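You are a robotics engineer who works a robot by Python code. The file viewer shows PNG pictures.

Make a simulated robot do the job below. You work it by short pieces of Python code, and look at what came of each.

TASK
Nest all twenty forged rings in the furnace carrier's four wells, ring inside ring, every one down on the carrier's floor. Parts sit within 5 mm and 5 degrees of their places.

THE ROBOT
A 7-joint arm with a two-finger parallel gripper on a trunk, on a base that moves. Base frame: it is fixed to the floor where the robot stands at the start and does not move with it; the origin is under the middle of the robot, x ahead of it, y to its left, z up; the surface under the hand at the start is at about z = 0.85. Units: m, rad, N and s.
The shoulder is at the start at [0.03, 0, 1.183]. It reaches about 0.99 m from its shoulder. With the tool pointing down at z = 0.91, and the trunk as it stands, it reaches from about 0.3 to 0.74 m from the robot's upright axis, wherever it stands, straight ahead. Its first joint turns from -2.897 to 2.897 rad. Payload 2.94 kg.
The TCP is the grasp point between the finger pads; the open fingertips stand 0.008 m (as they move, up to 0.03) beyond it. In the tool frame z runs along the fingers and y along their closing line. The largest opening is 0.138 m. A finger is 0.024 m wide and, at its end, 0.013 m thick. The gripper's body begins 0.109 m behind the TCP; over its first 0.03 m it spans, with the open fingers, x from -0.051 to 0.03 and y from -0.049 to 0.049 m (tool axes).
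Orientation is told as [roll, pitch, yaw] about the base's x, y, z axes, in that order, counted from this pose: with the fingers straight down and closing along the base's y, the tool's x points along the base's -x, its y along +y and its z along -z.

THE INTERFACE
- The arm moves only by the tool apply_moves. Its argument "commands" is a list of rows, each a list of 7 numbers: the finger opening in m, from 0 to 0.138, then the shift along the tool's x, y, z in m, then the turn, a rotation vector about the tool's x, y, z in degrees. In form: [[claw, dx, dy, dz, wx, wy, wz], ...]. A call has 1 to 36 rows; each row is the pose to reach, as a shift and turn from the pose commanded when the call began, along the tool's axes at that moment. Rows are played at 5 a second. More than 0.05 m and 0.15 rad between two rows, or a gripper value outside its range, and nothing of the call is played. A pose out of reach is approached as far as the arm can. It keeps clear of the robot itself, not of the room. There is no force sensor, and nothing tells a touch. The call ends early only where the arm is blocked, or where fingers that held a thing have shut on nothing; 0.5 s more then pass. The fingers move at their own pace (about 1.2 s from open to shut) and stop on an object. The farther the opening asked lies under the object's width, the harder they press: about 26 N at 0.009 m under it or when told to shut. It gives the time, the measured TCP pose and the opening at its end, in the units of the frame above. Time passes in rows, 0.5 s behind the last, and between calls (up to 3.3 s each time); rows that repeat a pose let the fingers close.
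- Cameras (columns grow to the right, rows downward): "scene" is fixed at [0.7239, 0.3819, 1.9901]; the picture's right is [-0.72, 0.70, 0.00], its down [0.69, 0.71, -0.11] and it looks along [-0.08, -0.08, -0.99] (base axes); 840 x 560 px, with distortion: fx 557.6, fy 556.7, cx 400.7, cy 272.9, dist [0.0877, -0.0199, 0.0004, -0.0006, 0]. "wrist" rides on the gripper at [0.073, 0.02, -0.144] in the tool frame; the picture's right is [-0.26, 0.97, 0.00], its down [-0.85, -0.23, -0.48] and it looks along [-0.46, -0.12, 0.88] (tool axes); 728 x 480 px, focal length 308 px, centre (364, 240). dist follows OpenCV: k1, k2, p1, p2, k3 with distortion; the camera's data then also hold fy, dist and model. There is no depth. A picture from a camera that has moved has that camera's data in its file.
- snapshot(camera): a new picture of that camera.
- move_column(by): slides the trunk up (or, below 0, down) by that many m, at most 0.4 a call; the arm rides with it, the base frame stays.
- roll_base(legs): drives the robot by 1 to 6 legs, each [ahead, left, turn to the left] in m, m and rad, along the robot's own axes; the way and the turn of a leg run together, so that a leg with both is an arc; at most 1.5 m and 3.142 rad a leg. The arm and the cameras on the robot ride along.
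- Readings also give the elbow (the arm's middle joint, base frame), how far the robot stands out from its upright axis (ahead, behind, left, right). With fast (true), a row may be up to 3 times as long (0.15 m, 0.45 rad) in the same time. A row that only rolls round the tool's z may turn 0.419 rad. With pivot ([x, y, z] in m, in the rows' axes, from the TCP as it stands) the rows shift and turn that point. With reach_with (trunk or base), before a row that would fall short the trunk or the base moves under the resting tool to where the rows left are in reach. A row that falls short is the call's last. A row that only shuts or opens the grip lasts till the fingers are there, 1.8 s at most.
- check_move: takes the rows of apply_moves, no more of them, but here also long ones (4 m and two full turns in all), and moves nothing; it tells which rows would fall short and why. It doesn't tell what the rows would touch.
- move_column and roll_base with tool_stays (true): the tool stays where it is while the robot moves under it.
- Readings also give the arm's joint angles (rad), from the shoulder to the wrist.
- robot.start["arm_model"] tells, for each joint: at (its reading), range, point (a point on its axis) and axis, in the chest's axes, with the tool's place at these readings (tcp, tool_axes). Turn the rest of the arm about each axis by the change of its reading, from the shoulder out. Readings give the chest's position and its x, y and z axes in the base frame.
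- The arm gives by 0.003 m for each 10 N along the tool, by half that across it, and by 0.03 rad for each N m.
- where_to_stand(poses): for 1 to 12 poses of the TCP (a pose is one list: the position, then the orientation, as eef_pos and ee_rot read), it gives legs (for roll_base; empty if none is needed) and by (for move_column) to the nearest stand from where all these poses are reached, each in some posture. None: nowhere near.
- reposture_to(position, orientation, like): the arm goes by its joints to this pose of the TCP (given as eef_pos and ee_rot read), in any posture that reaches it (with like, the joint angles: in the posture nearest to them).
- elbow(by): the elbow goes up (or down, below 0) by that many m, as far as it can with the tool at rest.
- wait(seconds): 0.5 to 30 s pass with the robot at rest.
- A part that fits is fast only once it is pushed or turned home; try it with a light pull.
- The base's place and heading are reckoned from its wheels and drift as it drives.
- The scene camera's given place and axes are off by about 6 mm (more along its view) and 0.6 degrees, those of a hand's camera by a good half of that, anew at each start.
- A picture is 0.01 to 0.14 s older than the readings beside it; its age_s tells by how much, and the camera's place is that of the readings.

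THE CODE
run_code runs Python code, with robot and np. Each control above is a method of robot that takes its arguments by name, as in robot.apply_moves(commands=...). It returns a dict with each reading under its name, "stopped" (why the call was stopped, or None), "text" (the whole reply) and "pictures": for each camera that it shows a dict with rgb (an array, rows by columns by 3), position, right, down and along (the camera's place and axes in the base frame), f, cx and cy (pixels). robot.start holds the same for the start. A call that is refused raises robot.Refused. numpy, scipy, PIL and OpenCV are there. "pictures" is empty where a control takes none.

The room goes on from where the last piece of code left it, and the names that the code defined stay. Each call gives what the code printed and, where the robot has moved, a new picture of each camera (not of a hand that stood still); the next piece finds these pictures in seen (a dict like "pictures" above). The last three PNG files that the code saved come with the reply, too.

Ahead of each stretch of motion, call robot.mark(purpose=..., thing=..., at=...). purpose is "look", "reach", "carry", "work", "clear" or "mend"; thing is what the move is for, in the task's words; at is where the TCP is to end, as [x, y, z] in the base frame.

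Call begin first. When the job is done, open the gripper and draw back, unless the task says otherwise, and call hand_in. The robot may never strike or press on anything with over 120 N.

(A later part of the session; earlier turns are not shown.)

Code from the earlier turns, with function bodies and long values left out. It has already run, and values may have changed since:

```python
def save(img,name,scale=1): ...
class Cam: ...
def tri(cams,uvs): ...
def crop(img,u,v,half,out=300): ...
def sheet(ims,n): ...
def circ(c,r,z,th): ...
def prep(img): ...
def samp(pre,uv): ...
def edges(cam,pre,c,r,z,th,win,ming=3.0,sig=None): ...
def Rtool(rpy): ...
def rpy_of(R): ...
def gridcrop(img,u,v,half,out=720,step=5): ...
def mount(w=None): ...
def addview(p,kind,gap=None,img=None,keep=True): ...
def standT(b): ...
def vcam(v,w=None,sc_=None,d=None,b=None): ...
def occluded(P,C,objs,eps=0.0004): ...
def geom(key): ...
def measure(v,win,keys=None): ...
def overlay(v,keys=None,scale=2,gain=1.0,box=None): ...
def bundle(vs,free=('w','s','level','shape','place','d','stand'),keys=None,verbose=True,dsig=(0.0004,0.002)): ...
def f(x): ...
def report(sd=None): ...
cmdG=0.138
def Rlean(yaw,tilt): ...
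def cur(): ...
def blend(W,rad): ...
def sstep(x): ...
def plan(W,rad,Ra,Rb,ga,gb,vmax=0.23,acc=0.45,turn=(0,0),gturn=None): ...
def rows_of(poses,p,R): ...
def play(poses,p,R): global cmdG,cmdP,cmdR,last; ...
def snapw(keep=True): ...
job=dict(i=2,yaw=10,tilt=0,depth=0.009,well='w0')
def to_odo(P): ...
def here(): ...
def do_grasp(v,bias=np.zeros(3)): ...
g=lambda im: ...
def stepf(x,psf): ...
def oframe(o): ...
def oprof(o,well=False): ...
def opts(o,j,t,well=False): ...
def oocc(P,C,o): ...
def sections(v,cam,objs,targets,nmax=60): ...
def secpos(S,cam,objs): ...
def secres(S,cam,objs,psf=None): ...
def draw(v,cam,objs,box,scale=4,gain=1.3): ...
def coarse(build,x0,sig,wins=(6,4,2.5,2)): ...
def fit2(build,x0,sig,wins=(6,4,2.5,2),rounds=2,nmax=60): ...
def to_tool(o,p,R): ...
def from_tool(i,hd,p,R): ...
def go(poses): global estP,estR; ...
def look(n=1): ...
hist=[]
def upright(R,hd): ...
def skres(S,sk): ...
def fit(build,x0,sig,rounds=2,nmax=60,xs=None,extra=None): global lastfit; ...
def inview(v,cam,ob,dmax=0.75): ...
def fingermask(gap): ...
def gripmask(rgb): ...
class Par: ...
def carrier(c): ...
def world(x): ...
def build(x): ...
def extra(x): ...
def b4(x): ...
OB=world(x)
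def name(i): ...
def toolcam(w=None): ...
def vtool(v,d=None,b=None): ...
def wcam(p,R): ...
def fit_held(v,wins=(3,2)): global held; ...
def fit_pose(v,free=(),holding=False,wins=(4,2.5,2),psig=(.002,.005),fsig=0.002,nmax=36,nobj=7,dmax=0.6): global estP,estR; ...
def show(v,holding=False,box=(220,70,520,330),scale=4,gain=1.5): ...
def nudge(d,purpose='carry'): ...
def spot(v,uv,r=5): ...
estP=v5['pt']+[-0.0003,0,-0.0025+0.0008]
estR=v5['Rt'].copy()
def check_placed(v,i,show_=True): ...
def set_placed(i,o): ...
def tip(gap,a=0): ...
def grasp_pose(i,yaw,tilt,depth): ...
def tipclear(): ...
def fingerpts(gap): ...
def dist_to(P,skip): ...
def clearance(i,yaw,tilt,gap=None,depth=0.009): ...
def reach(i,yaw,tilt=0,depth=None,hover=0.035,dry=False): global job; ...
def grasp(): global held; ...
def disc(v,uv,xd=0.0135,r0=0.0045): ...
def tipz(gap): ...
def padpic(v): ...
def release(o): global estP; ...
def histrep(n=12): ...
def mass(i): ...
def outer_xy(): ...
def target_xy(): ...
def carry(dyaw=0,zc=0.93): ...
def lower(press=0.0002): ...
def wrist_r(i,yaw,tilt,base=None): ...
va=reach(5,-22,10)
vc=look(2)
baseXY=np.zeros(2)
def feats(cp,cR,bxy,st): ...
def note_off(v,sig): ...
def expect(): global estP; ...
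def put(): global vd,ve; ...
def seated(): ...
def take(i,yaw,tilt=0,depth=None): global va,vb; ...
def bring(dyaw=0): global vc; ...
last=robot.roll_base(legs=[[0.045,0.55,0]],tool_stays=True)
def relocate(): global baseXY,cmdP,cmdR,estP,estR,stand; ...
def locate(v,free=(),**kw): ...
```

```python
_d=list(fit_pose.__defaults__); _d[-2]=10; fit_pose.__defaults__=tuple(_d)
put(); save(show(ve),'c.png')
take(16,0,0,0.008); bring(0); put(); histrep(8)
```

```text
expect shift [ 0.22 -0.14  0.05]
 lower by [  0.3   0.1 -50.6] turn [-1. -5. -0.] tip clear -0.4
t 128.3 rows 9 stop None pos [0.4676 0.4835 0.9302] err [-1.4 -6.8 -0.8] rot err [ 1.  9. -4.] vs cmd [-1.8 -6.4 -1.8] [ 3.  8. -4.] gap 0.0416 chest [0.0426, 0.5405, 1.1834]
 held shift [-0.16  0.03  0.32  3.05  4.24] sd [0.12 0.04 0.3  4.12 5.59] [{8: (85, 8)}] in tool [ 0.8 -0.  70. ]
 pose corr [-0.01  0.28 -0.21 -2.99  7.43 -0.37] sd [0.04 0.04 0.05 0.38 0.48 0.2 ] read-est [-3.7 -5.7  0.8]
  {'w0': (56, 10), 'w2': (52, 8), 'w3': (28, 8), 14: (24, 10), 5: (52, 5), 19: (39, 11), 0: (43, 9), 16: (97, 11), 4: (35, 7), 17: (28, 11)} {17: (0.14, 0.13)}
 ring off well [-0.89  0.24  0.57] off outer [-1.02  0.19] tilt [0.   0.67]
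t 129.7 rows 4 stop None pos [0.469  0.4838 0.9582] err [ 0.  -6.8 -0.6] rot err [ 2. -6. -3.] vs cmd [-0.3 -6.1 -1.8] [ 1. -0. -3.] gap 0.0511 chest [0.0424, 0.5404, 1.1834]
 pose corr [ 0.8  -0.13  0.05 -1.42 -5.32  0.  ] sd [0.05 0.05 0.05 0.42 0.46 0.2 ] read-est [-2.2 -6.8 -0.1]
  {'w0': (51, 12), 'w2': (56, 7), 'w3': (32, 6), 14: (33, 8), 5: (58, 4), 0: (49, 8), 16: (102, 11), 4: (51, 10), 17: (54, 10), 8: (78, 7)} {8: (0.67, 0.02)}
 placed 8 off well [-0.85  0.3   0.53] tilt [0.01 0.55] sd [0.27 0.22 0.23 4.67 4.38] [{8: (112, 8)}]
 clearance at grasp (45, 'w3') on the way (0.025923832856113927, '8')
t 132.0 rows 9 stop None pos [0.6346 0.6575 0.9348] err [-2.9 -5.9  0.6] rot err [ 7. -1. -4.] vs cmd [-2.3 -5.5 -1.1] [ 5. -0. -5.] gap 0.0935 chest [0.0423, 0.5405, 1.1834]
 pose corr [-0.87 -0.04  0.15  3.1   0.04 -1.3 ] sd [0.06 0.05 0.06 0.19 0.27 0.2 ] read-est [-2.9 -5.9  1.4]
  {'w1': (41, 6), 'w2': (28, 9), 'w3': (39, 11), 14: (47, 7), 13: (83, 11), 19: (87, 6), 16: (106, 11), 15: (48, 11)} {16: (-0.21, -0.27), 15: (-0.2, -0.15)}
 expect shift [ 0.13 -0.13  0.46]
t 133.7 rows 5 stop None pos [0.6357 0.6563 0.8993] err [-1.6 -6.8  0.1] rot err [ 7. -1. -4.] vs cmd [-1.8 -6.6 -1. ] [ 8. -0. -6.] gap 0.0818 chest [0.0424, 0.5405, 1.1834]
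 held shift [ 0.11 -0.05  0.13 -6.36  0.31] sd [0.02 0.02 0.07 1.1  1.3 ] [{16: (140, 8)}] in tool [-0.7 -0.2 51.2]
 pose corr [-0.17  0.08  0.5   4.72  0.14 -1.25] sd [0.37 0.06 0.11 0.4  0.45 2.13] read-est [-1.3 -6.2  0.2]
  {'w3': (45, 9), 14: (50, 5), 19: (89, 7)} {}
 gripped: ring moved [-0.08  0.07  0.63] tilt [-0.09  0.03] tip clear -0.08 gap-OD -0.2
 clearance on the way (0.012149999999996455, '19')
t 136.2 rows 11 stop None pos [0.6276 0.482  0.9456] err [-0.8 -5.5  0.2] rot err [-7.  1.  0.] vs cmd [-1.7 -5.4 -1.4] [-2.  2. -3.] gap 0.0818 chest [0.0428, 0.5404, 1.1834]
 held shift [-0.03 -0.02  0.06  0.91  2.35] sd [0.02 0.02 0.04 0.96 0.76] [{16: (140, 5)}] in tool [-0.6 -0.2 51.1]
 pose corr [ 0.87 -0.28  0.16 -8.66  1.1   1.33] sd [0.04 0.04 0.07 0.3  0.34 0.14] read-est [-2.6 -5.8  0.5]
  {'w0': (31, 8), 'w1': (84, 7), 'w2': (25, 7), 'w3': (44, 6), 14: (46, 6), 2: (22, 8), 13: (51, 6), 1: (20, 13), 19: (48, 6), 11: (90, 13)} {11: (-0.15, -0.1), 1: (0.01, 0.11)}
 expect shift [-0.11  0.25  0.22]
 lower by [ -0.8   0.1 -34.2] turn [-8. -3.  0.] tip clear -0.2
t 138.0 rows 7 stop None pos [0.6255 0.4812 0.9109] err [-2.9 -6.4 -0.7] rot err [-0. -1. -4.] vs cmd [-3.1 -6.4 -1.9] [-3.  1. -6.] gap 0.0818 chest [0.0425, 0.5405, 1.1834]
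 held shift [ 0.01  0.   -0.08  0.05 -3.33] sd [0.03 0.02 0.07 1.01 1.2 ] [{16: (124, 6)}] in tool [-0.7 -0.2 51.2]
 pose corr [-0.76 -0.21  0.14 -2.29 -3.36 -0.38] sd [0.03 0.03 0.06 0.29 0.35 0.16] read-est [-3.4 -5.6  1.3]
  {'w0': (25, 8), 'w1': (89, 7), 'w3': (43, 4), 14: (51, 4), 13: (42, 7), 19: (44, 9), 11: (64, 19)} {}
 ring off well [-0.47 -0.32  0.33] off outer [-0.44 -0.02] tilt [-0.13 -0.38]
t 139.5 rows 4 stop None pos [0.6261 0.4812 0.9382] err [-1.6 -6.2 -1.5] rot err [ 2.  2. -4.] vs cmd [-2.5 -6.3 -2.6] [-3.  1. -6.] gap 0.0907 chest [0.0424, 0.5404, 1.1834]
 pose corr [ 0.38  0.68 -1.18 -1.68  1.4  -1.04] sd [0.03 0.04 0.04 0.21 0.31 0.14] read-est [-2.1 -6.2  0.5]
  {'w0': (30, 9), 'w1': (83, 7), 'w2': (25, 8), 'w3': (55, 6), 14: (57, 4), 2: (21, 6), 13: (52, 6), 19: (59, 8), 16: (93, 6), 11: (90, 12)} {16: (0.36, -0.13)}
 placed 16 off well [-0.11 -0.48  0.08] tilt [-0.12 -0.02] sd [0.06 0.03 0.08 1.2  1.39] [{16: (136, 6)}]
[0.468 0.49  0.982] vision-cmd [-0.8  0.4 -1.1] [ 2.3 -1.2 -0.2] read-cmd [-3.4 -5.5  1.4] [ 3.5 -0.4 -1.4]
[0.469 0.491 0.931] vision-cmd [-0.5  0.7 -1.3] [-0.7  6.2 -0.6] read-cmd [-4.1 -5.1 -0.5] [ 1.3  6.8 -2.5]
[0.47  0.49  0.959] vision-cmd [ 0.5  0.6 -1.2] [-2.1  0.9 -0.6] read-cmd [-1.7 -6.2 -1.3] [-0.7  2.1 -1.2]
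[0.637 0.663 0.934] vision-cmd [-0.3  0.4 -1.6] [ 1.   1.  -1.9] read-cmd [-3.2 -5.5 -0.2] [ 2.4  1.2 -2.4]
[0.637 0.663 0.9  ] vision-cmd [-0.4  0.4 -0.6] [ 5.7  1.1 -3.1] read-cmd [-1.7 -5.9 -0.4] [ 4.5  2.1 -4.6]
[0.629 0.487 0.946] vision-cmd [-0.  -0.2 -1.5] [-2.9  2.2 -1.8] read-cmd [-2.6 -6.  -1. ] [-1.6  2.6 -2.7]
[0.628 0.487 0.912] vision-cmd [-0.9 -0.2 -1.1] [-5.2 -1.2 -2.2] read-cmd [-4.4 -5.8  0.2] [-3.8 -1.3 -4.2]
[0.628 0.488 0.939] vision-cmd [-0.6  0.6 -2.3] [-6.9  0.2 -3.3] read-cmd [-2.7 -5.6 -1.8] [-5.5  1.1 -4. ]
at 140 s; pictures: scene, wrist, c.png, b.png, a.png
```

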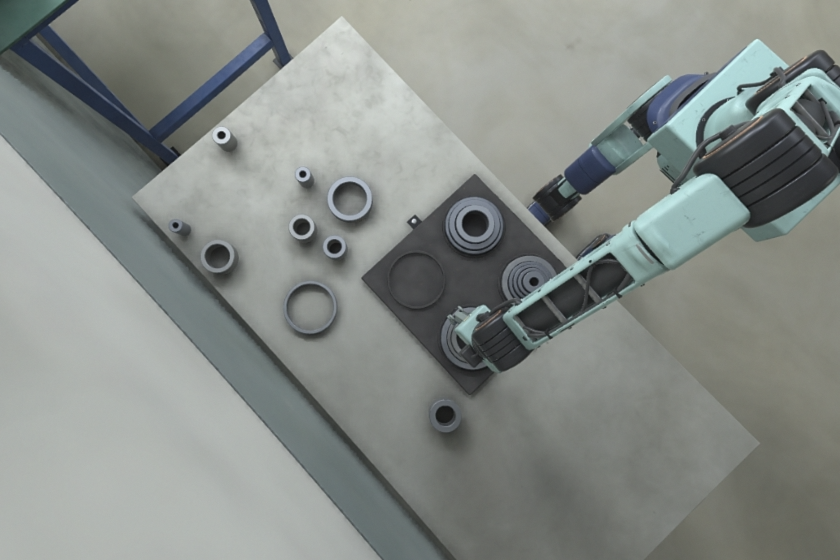

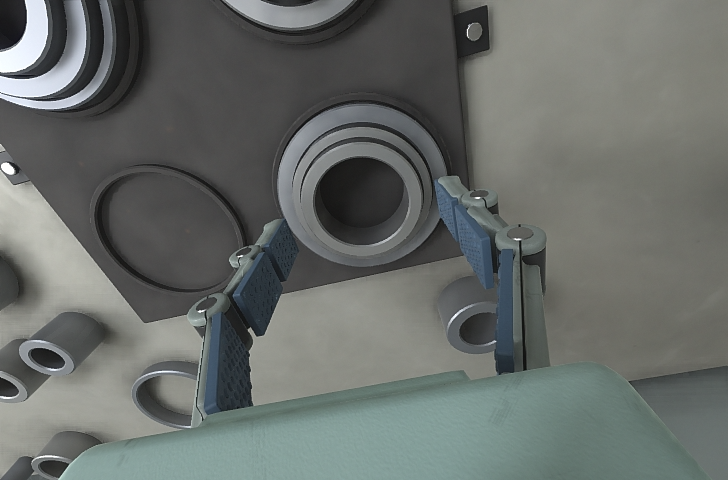

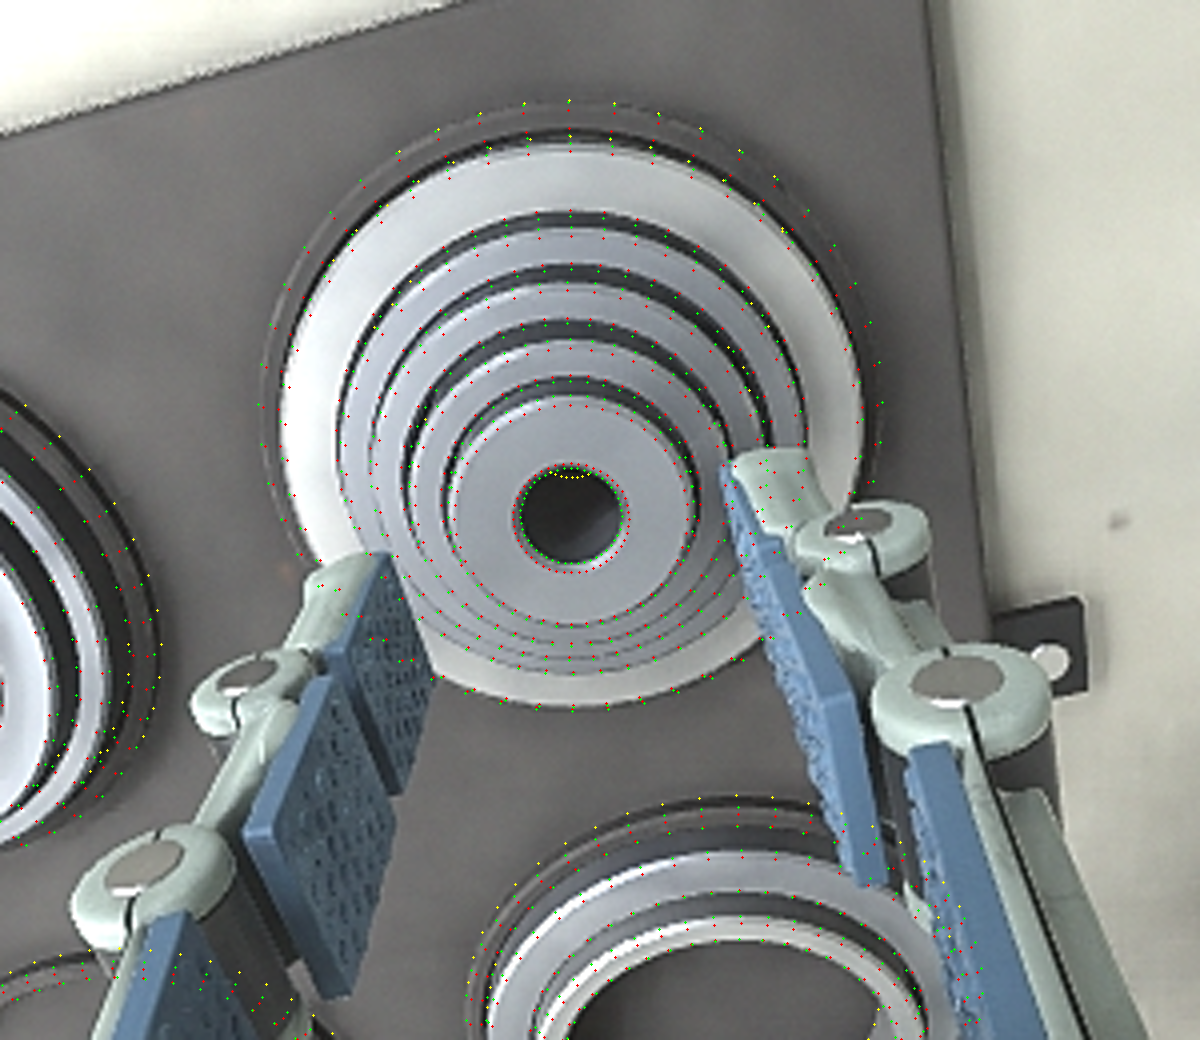

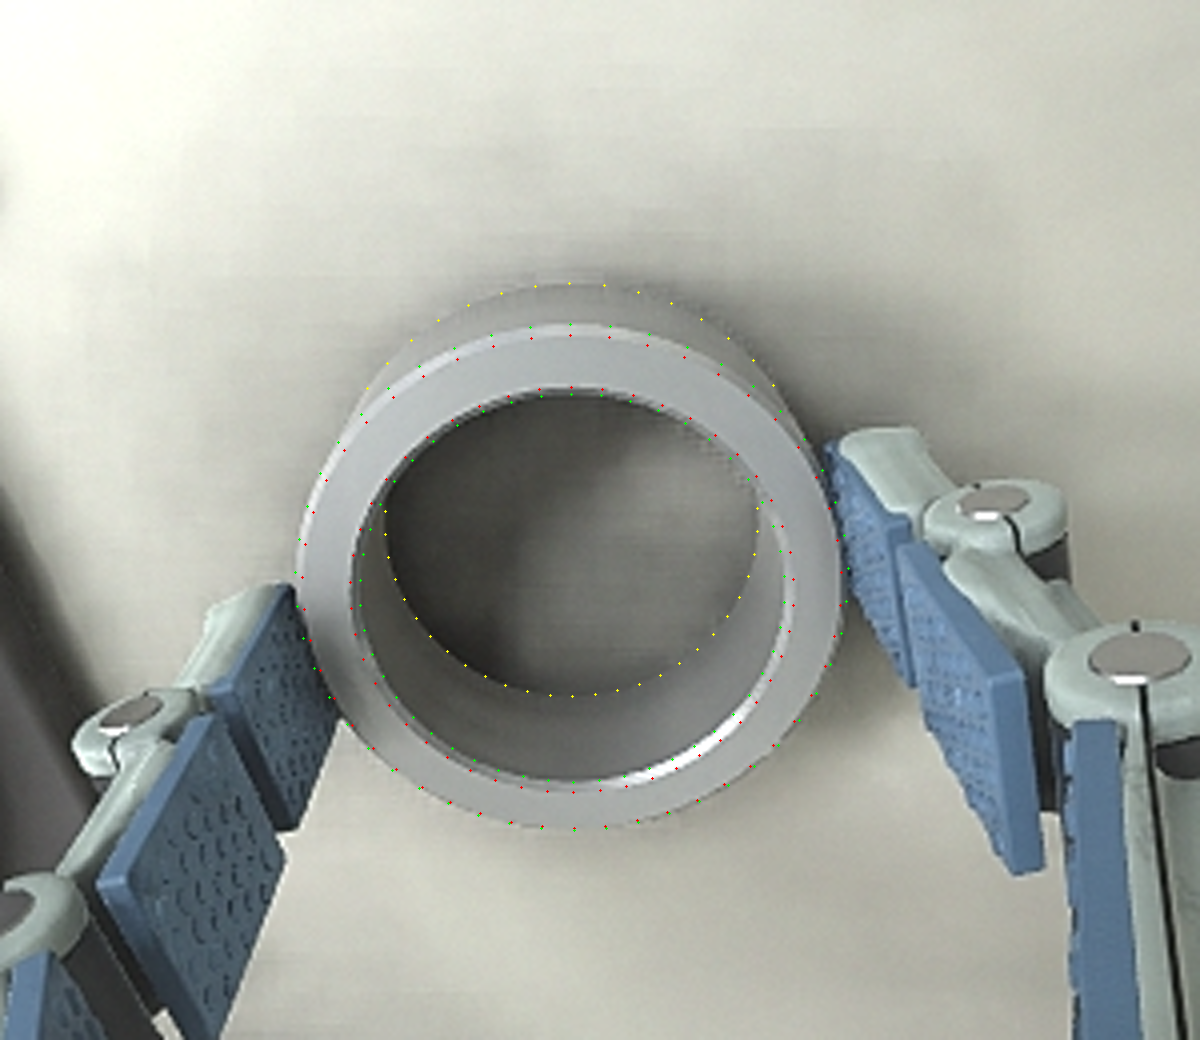

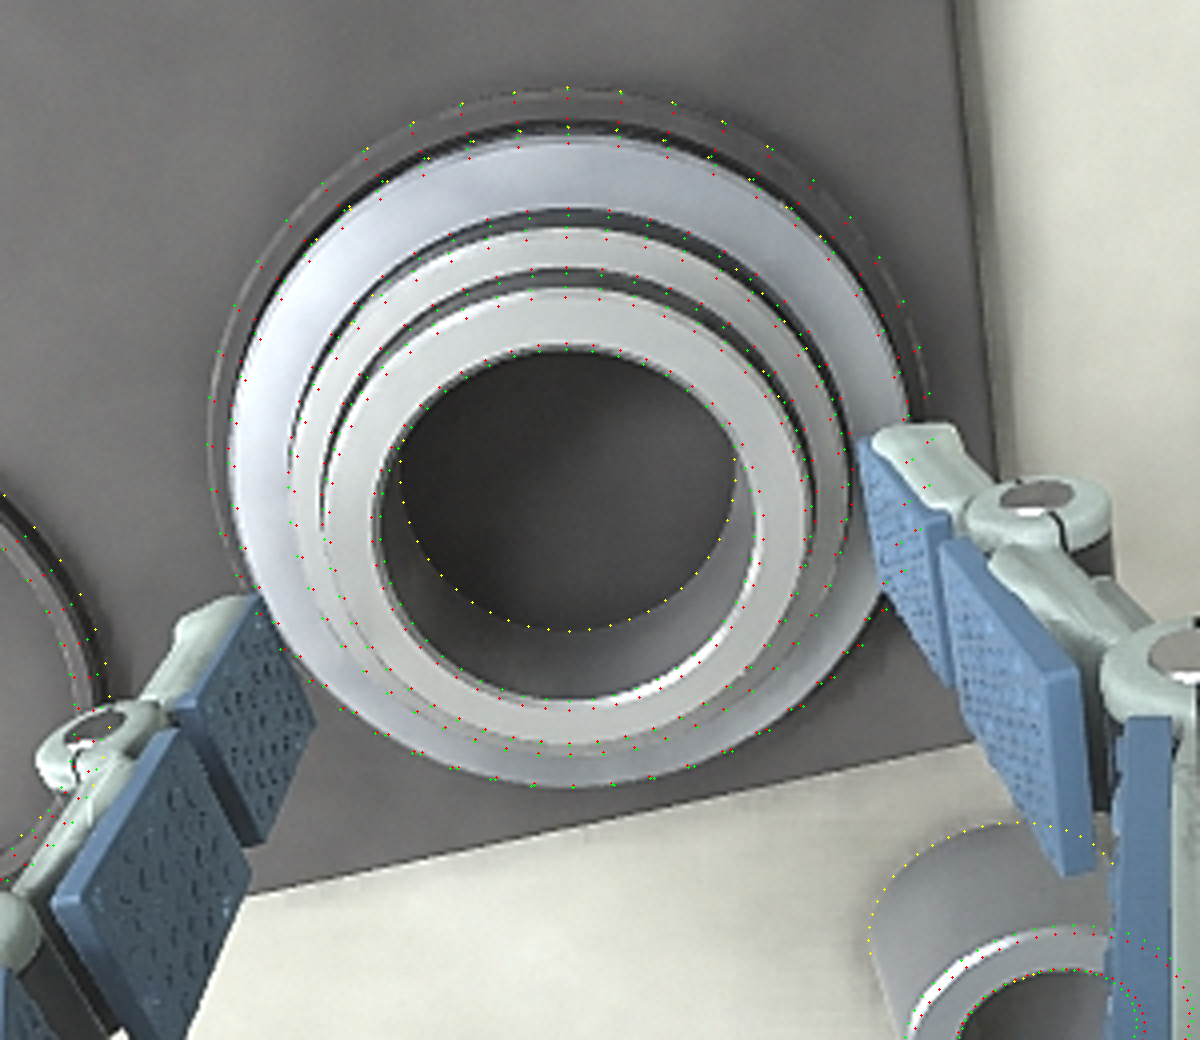

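```python
take(15,0,3,0.0083); bring(0); put(); histrep(5)
for by in(0.0,0.05,0.1):
    print(by,[(i,[t for t in range(0,40) if wrist_r(i,np.degrees(np.arctan2(OB[i][1]-by,OB[i][0]-0.045)),t,[0.043,by])<=0.724][0]) for i in(13,7,12,11,9,10,6,3)],np.linalg.norm(OB['w3'][:2]-[0.043,by]))
```

```text
clearance at grasp (65, 'w3') on the way (0.027967144693128387, '16')
t 141.6 rows 8 stop None pos [0.7665 0.5497 0.9468] err [-2.  -6.7  1.9] rot err [6. 4. 3.] vs cmd [-2.4 -6.6 -0.9] [-1.  5.  0.] gap 0.0737 chest [0.0423, 0.5405, 1.1834]
 pose corr [0.14 0.21 1.72 4.92 4.21 6.5 ] sd [0.06 0.09 0.09 0.31 0.37 0.29] read-est [-2.3 -5.8  0.4]
  {'w1': (32, 12), 'w3': (32, 7), 14: (30, 4), 13: (78, 12), 19: (26, 11), 16: (34, 8), 15: (102, 7)} {15: (0.09, 0.13), 16: (0.14, 0.0), 13: (-0.11, 0.03)}
 expect shift [ 0.01 -0.24 -0.14]
t 143.4 rows 5 stop None pos [0.7658 0.5512 0.9099] err [-2.8 -5.4 -0. ] rot err [ 2. -3. -4.] vs cmd [-3.2 -5.3 -1.2] [ 0.  2. -1.] gap 0.0614 chest [0.0424, 0.5405, 1.1834]
 held shift [-0.03 -0.09  0.05  0.76  4.18] sd [0.04 0.02 0.08 1.07 0.92] [{15: (132, 8)}] in tool [ 1.2 -0.1 62. ]
 pose corr [ 0.01  0.03 -0.14 -1.93 -2.54 -1.9 ] sd [0.06 0.08 0.22 0.73 0.68 0.47] read-est [-2.6 -7.   1.3]
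  {'w3': (29, 7), 14: (26, 6), 13: (56, 17), 19: (23, 13), 16: (31, 8)} {}
 gripped: ring moved [-0.02 -0.16 -0.09] tilt [-0.07  0.09] tip clear -0.35 gap-OD -0.6
 clearance on the way (0.012149999999999793, '16')
t 146.1 rows 11 stop None pos [0.6237 0.4822 0.9629] err [-3.2 -5.4 -1.3] rot err [ 3.  4. -1.] vs cmd [-3.4 -5.3 -2.1] [-1.  5.  0.] gap 0.0614 chest [0.0428, 0.5404, 1.1834]
 held shift [-0.05  0.02  0.03 -2.51  2.67] sd [0.03 0.02 0.07 1.36 0.77] [{15: (132, 7)}] in tool [ 1.4 -0.1 62. ]
 pose corr [-0.41  0.76 -0.9  -0.59  2.74  0.02] sd [0.04 0.04 0.07 0.34 0.37 0.14] read-est [-3.  -7.   0.6]
  {'w0': (32, 7), 'w1': (97, 7), 'w2': (24, 9), 'w3': (47, 6), 14: (50, 5), 2: (23, 7), 13: (54, 6), 19: (40, 10), 16: (46, 6), 11: (90, 14)} {19: (-0.13, 0.05), 16: (-0.17, 0.08)}
 expect shift [ 0.15 -0.49  0.29]
 lower by [  0.2  -0.3 -40.9] turn [-3. -5.  0.] tip clear -0.4
t 148.0 rows 8 stop None pos [0.6257 0.4826 0.9227] err [-1.1 -5.   0.1] rot err [ 6. -1. -3.] vs cmd [-1.8 -4.8 -1.4] [ 2.  4. -1.] gap 0.0614 chest [0.0426, 0.5404, 1.1835]
 held shift [ 0.   -0.02 -0.05  2.85 -3.39] sd [0.04 0.02 0.09 1.38 1.06] [{15: (112, 5)}] in tool [ 1.2 -0.  62. ]
 pose corr [ 0.2   0.18  0.11  2.08  1.06 -0.31] sd [0.03 0.03 0.06 0.27 0.33 0.15] read-est [-2.4 -6.2  1. ]
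  {'w0': (26, 8), 'w1': (100, 7), 'w3': (45, 5), 14: (51, 5), 13: (57, 6), 19: (43, 9), 16: (39, 8), 11: (84, 13)} {}
 ring off well [0.26 0.32 0.57] off outer [0.34 0.68] tilt [ 0.28 -0.13]
t 149.5 rows 4 stop None pos [0.627  0.4815 0.9508] err [-0.  -6.3  0.1] rot err [ 7. -9. -2.] vs cmd [-0.3 -5.8 -1.3] [ 5. -3. -1.] gap 0.0714 chest [0.0423, 0.5405, 1.1834]
 pose corr [ 0.48 -0.77  0.13  4.38 -7.64  0.08] sd [0.04 0.04 0.05 0.24 0.33 0.17] read-est [-2.5 -6.7  1.3]
  {'w0': (28, 11), 'w1': (90, 7), 'w3': (55, 5), 14: (57, 5), 2: (22, 8), 13: (54, 5), 19: (52, 10), 16: (55, 8), 15: (88, 7), 11: (90, 15)} {15: (-0.11, -0.16)}
 placed 15 off well [ 0.31  0.05 -0.29] tilt [-0.14 -0.06] sd [0.08 0.07 0.11 1.79 1.37] [{15: (127, 8)}]
[0.769 0.557 0.947] vision-cmd [-0.2  0.4 -1.1] [-2.   4.4  3.3] read-cmd [-2.5 -5.4 -0.6] [1.1 4.4 4.1]
[0.769 0.557 0.91 ] vision-cmd [-0.4  0.1 -1.4] [-3.9  1.9  1.4] read-cmd [-3.  -6.8 -0.1] [-1.6  2.9  2.8]
[0.626 0.488 0.963] vision-cmd [-0.6  0.9 -1.7] [-4.5  4.6  1.4] read-cmd [-3.6 -6.1 -1.1] [-2.   4.7 -0.5]
[0.627 0.488 0.923] vision-cmd [-0.4  0.4 -1.3] [-2.4  5.7  1.1] read-cmd [-2.9 -5.8 -0.4] [-2.9  3.8  1. ]
[0.628 0.487 0.951] vision-cmd [ 0.2 -0.3 -1.2] [ 2.  -2.   1.2] read-cmd [-2.3 -7.1  0.1] [ 2.9 -1.2  0.3]
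0.0 [(13, 17), (7, 0), (12, 23), (11, 0), (9, 27), (10, 0), (6, 0), (3, 0)] 0.7624701765737419
0.05 [(13, 14), (7, 0), (12, 23), (11, 0), (9, 28), (10, 0), (6, 0), (3, 0)] 0.7315035094973701
0.1 [(13, 12), (7, 0), (12, 24), (11, 0), (9, 30), (10, 0), (6, 0), (3, 0)] 0.7027332343425526
at 150 s; pictures: scene, wrist, b.png, a.png
```

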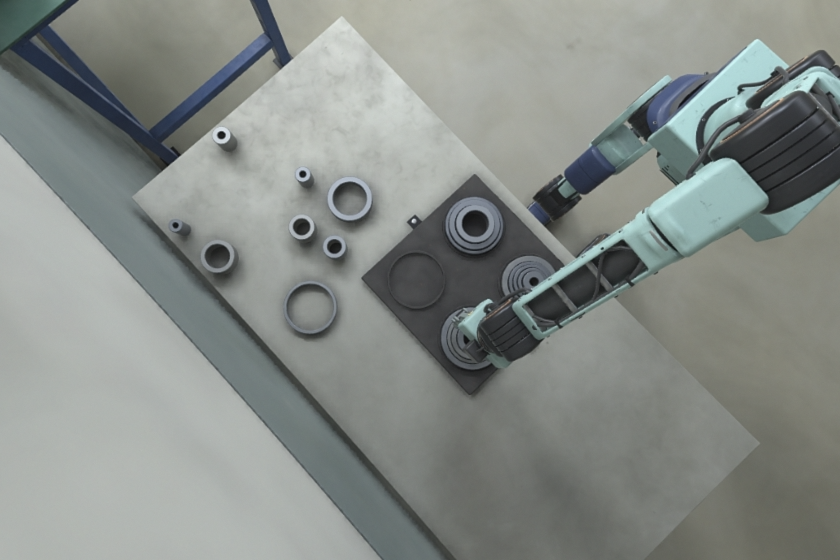

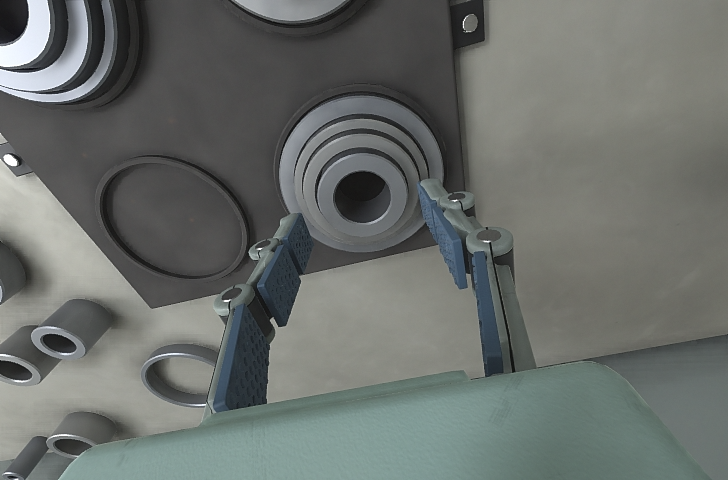

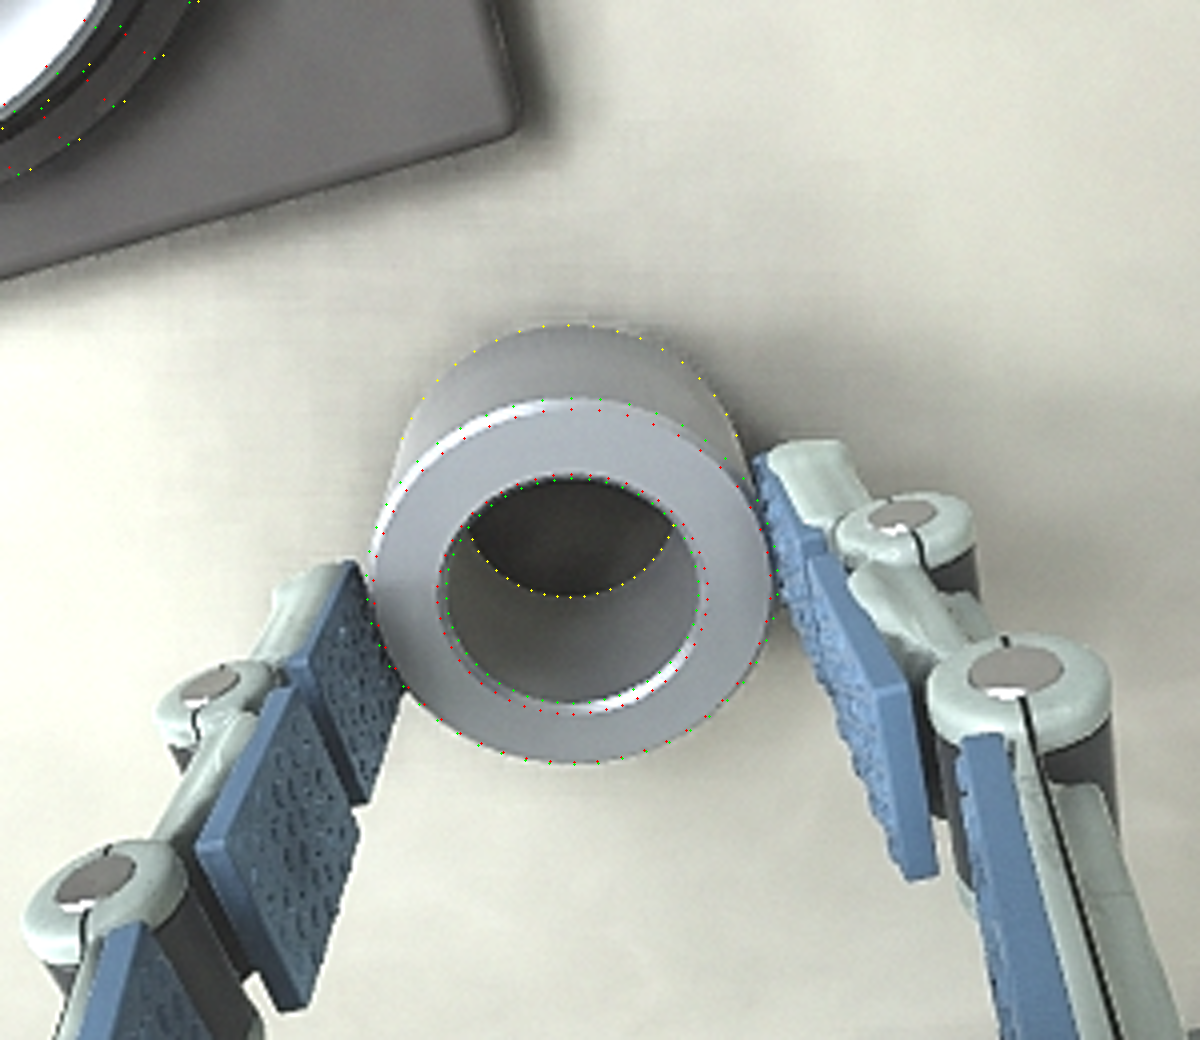

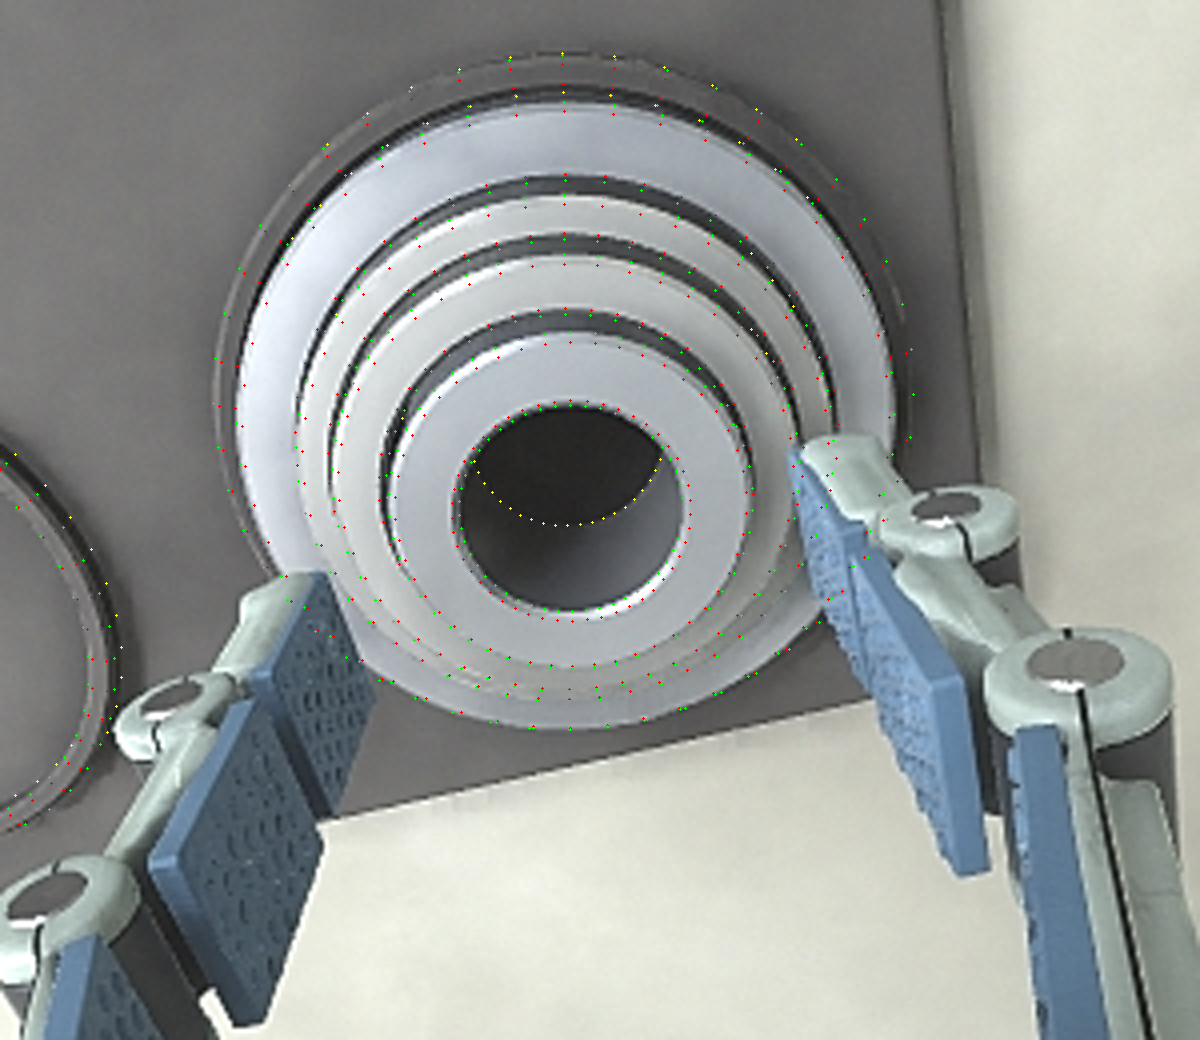

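```python
print(min(dist_to(estP+[0,-d,0]+fingerpts(cmdG)@estR.T,[]) for d in np.linspace(0.04,0.5,50)))
robot.mark(purpose='reach',thing=name(3),at=to_odo(grasp_pose(3,0,0,0.008)[0]))
pb,Rb=cur()
last=robot.roll_base(legs=[[0.0,-0.47,0]]); print(last['text'])
pa,Ra=cur(); estP=estP+pa-pb; estR=Ra@Rb.T@estR
vr=relocate(); save(show(vr,box=(0,0,728,440),scale=2),'a.png')
for i,t in[(3,0),(13,13),(7,0),(12,24),(11,0),(9,29)]:
    print(i,[(y,clearance(i,y,t),wrist_r(i,y,t)) for y in(-15,0,15)])
print(np.linalg.norm(np.array(to_odo(OB['w3'][:3]))[:2]-baseXY))
```

```text
(0.02147543415943956, '15')
time_s: 154.0
eef_pos: [0.6231, 0.0111, 0.9497]
ee_rot: [0.013, -0.067, -0.004]
finger_gap: 0.0714
joint angles: [0.129, 0.705, 0.019, 1.616, 0.009, 0.757, -0.117]
elbow: [0.3287, 0.034, 1.4379]
trunk travel left (down, up): [-0.404, 0.05]
robot x, y, heading: [0.0405, 0.0687, -0.001]
stands out: [0.626, 0.283, 0.283, 0.283]
chest position: [0.0415, 0.0693, 1.1832]
chest axes: [[1.0, 0.0005, 0.0], [-0.0005, 1.0, 0.0006], [0.0, -0.0006, 1.0]]
search [ 4.4354e+00  4.0000e-03 -5.0000e-03  0.0000e+00] 1.8653572849278421
 pose corr [-0.45  0.17  0.45 -1.22 -0.05 -3.89] sd [0.11 0.1  0.08 0.45 0.41 0.58] read-est [-4.1 -0.2  1.1]
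  {13: (106, 14), 7: (103, 13), 11: (89, 13), 3: (39, 9), 6: (88, 8)} {7: (0.1, -0.17), 11: (0.04, 0.16), 3: (-0.15, 0.01)}
stand [ 0.0047222   0.000782   -0.00167526] [0.62717059 0.01176008 0.95022497] [ 0.009022   -0.06583058 -0.00541126]
3 [(-15, (115, '6'), 0.698), (0, (112, '6'), 0.698), (15, (114, '6'), 0.698)]
13 [(-15, (50, '10'), 0.732), (0, (62, '10'), 0.726), (15, (81, '10'), 0.725)]
7 [(-15, (28, '6'), 0.565), (0, (11, '6'), 0.565), (15, (8, '6'), 0.565)]
12 [(-15, (25, '9'), 0.72), (0, (19, '9'), 0.717), (15, (18, '9'), 0.724)]
11 [(-15, (8, '10'), 0.661), (0, (4, '10'), 0.661), (15, (5, '10'), 0.661)]
9 [(-15, (27, '12'), 0.72), (0, (28, '12'), 0.721), (15, (32, '12'), 0.735)]
0.7170279841121963
at 154 s; pictures: scene, wrist, a.png
```

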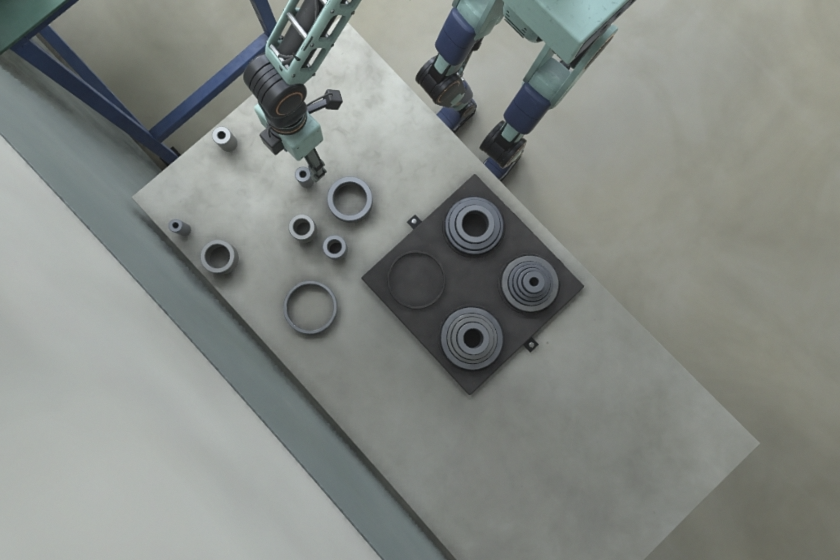

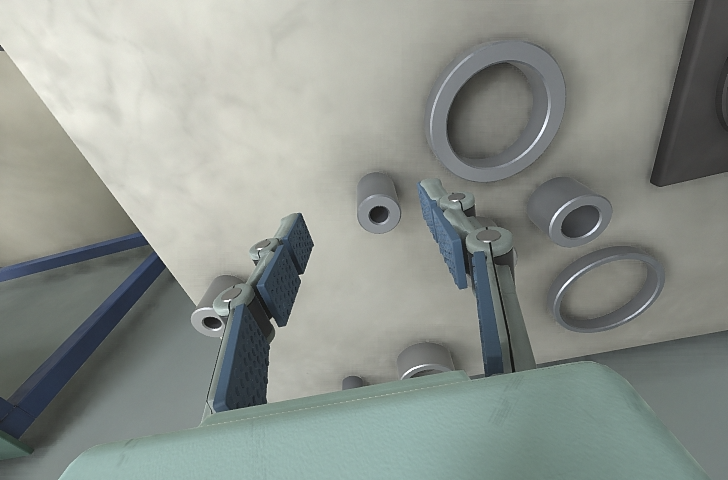

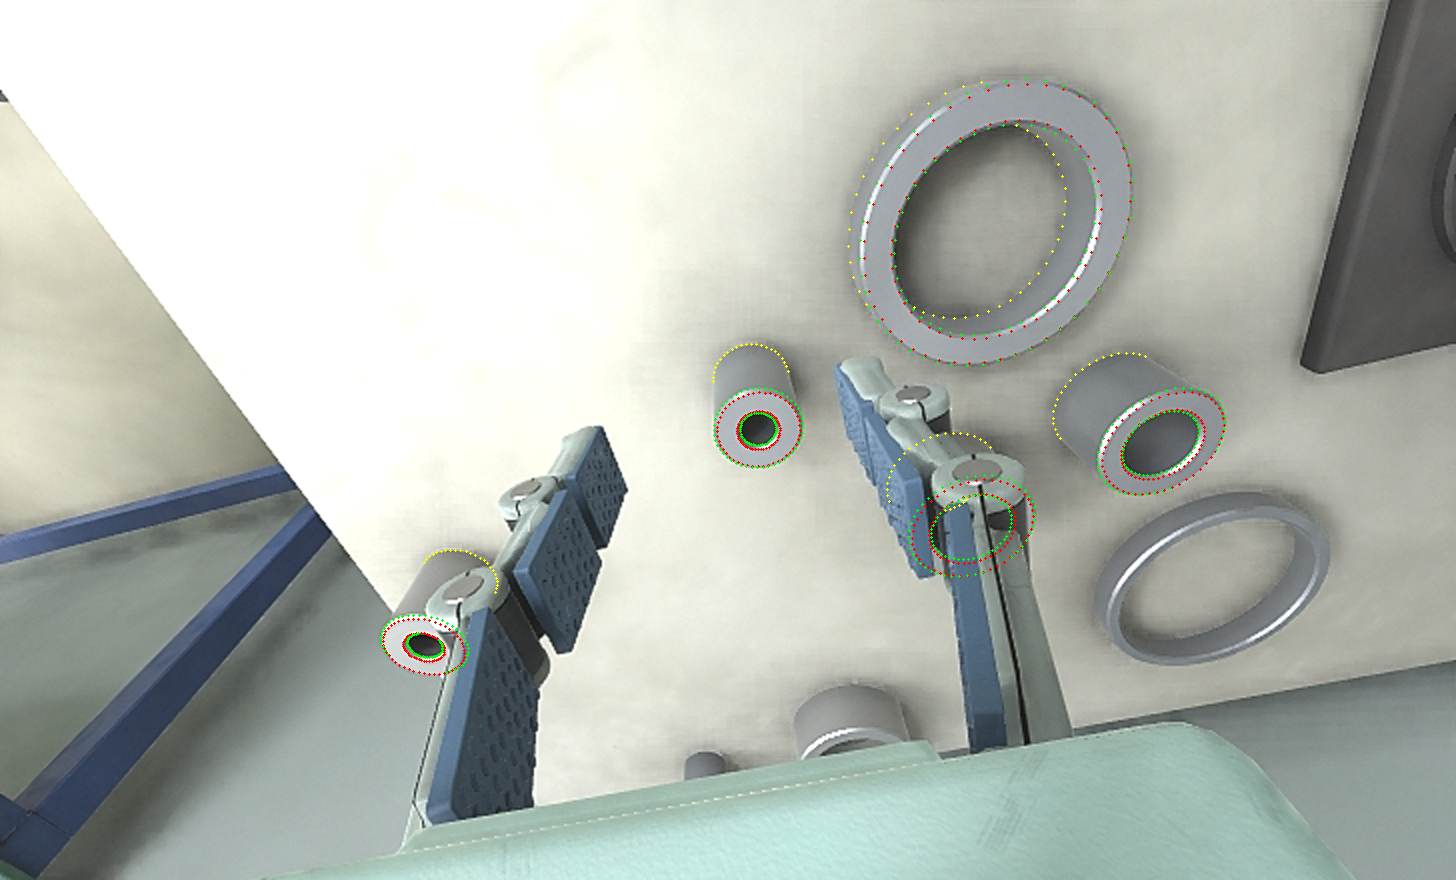

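```python
def reshape(i,n=6):
    c=[]
    for vv in hist:
        cam=wcam(*vtool(vv)); P_=np.vstack([opts(OB[i],j,np.linspace(0,6.28,16)) for j in(1,2)])
        if ((P_-cam.pos)@cam.R)[:,2].min()<0.05: continue
        u=cam.proj(P_).round().astype(int)
        if u.min()<8 or u[:,0].max()>720 or u[:,1].max()>470 or vv['mask'][u[:,1],u[:,0]].any(): continue
        c.append((np.linalg.norm(cam.pos-OB[i][:3]),len(c),vv,cam))
    c=sorted(c)[:n]
    def build(x):
        out=[]
        for k,(d,_,vv,cam) in enumerate(c):
            o=OB[i].copy(); o[5:9]=x[:4]; o[:2]+=x[4+2*k:6+2*k]; out.append((vv,cam,{i:o},[i]))
        return out
    x,sd,q=fit(build,np.r_[OB[i][5:9],np.zeros(2*len(c))],[.0002,.0003,.0001,.0001]+[.0004]*2*len(c),2)
    print(i,(x[:4]*[2000,2000,1000,1000]).round(2),(sd[:4]*1000).round(2),[round(a[0],2) for a in c],q); return x[:4]
for i in(3,6,9): OB[i][6]=reshape(i)[1]
take(3,0,0,0.008); bring(10); save(show(vc,True,box=(260,90,480,280),scale=6),'a.png')
```

```text
3 [37.06 15.14 46.95  1.22] [0.01 0.01 0.04 0.01] [np.float64(0.25), np.float64(0.27), np.float64(0.3), np.float64(0.5), np.float64(0.65), np.float64(0.66)] [{3: (143, 11)}, {3: (126, 11)}, {3: (89, 13)}, {3: (64, 14)}, {3: (56, 30)}, {3: (51, 31)}]
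6 [31.99 13.04 47.12  1.24] [0.02 0.02 0.04 0.02] [np.float64(0.26), np.float64(0.46), np.float64(0.47), np.float64(0.48), np.float64(0.49), np.float64(0.5)] [{6: (98, 7)}, {6: (71, 16)}, {6: (65, 17)}, {6: (65, 14)}, {6: (50, 26)}, {6: (50, 23)}]
9 [27.02 10.82 47.24  1.27] [0.04 0.05 0.04 0.03] [np.float64(0.31), np.float64(0.72), np.float64(0.73), np.float64(0.73), np.float64(0.73)] [{9: (58, 18)}, {9: (40, 16)}, {9: (38, 23)}, {9: (38, 20)}, {9: (37, 20)}]
 clearance at grasp (112, '6') on the way (0.02778113159641337, '3')
t 156.0 rows 8 stop None pos [ 0.7063 -0.1469  0.9523] err [-2.   1.1 -1.2] rot err [ 2. -6. -3.] vs cmd [-2.5  0.8 -2.2] [ 2. -6. -3.] gap 0.0488 chest [0.0415, 0.0704, 1.1846]
 pose corr [ 0.59  1.42 -2.02  0.53 -5.25 -4.29] sd [0.25 0.18 0.16 0.76 0.71 1.11] read-est [-3.6 -1.2  1.1]
  {12: (98, 9), 10: (47, 10), 3: (88, 12), 6: (56, 23)} {3: (-0.26, 0.09), 12: (0.09, -0.14), 10: (-0.1, 0.14)}
 expect shift [ 0.05 -0.12  0.33]
t 157.7 rows 5 stop None pos [ 0.7056 -0.1484  0.9206] err [-2.5 -0.4  2.1] rot err [4. 8. 8.] vs cmd [-2.2  0.6 -0.6] [4. 3. 4.] gap 0.0363 chest [0.0414, 0.0704, 1.1846]
 held shift [ 0.8  -0.07 -0.6  -3.61 -6.11] sd [0.07 0.03 0.17 2.22 1.69] [{3: (103, 17)}] in tool [-1.7 -0.2 71.2]
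 pose corr [-0.82  0.41  0.35  0.26  6.55  3.13] sd [0.25 0.21 0.3  1.09 0.88 1.22] read-est [-3.2 -1.   3.3]
  {12: (82, 17), 6: (50, 28)} {}
 gripped: ring moved [-0.19  0.2  -0.26] tilt [-0.19  0.03] tip clear 0.58 gap-OD -0.7
 clearance on the way (0.0121499999999998, '15')
t 162.6 rows 22 stop None pos [0.624  0.4866 0.9835] err [-3.9 -0.8  2.1] rot err [ 3. -2.  4.] vs cmd [-3.6  0.7  0.3] [ 4. -0.  3.] gap 0.0363 chest [0.0417, 0.0706, 1.1846]
 held shift [-0.17  0.    0.44  0.46  0.17] sd [0.07 0.02 0.17 1.06 0.83] [{3: (104, 10)}] in tool [-1.5 -0.2 70.8]
 pose corr [ 0.48 -0.34  2.59 -1.7  -0.4   1.84] sd [0.04 0.05 0.07 0.33 0.32 0.15] read-est [-4.7 -1.3  0.8]
  {'w0': (26, 6), 'w1': (107, 6), 'w2': (27, 7), 'w3': (47, 4), 14: (52, 4), 13: (106, 9), 19: (47, 8), 16: (44, 8), 15: (41, 8), 11: (90, 11)} {}
at 163 s; pictures: scene, wrist, b.png, a.png
```

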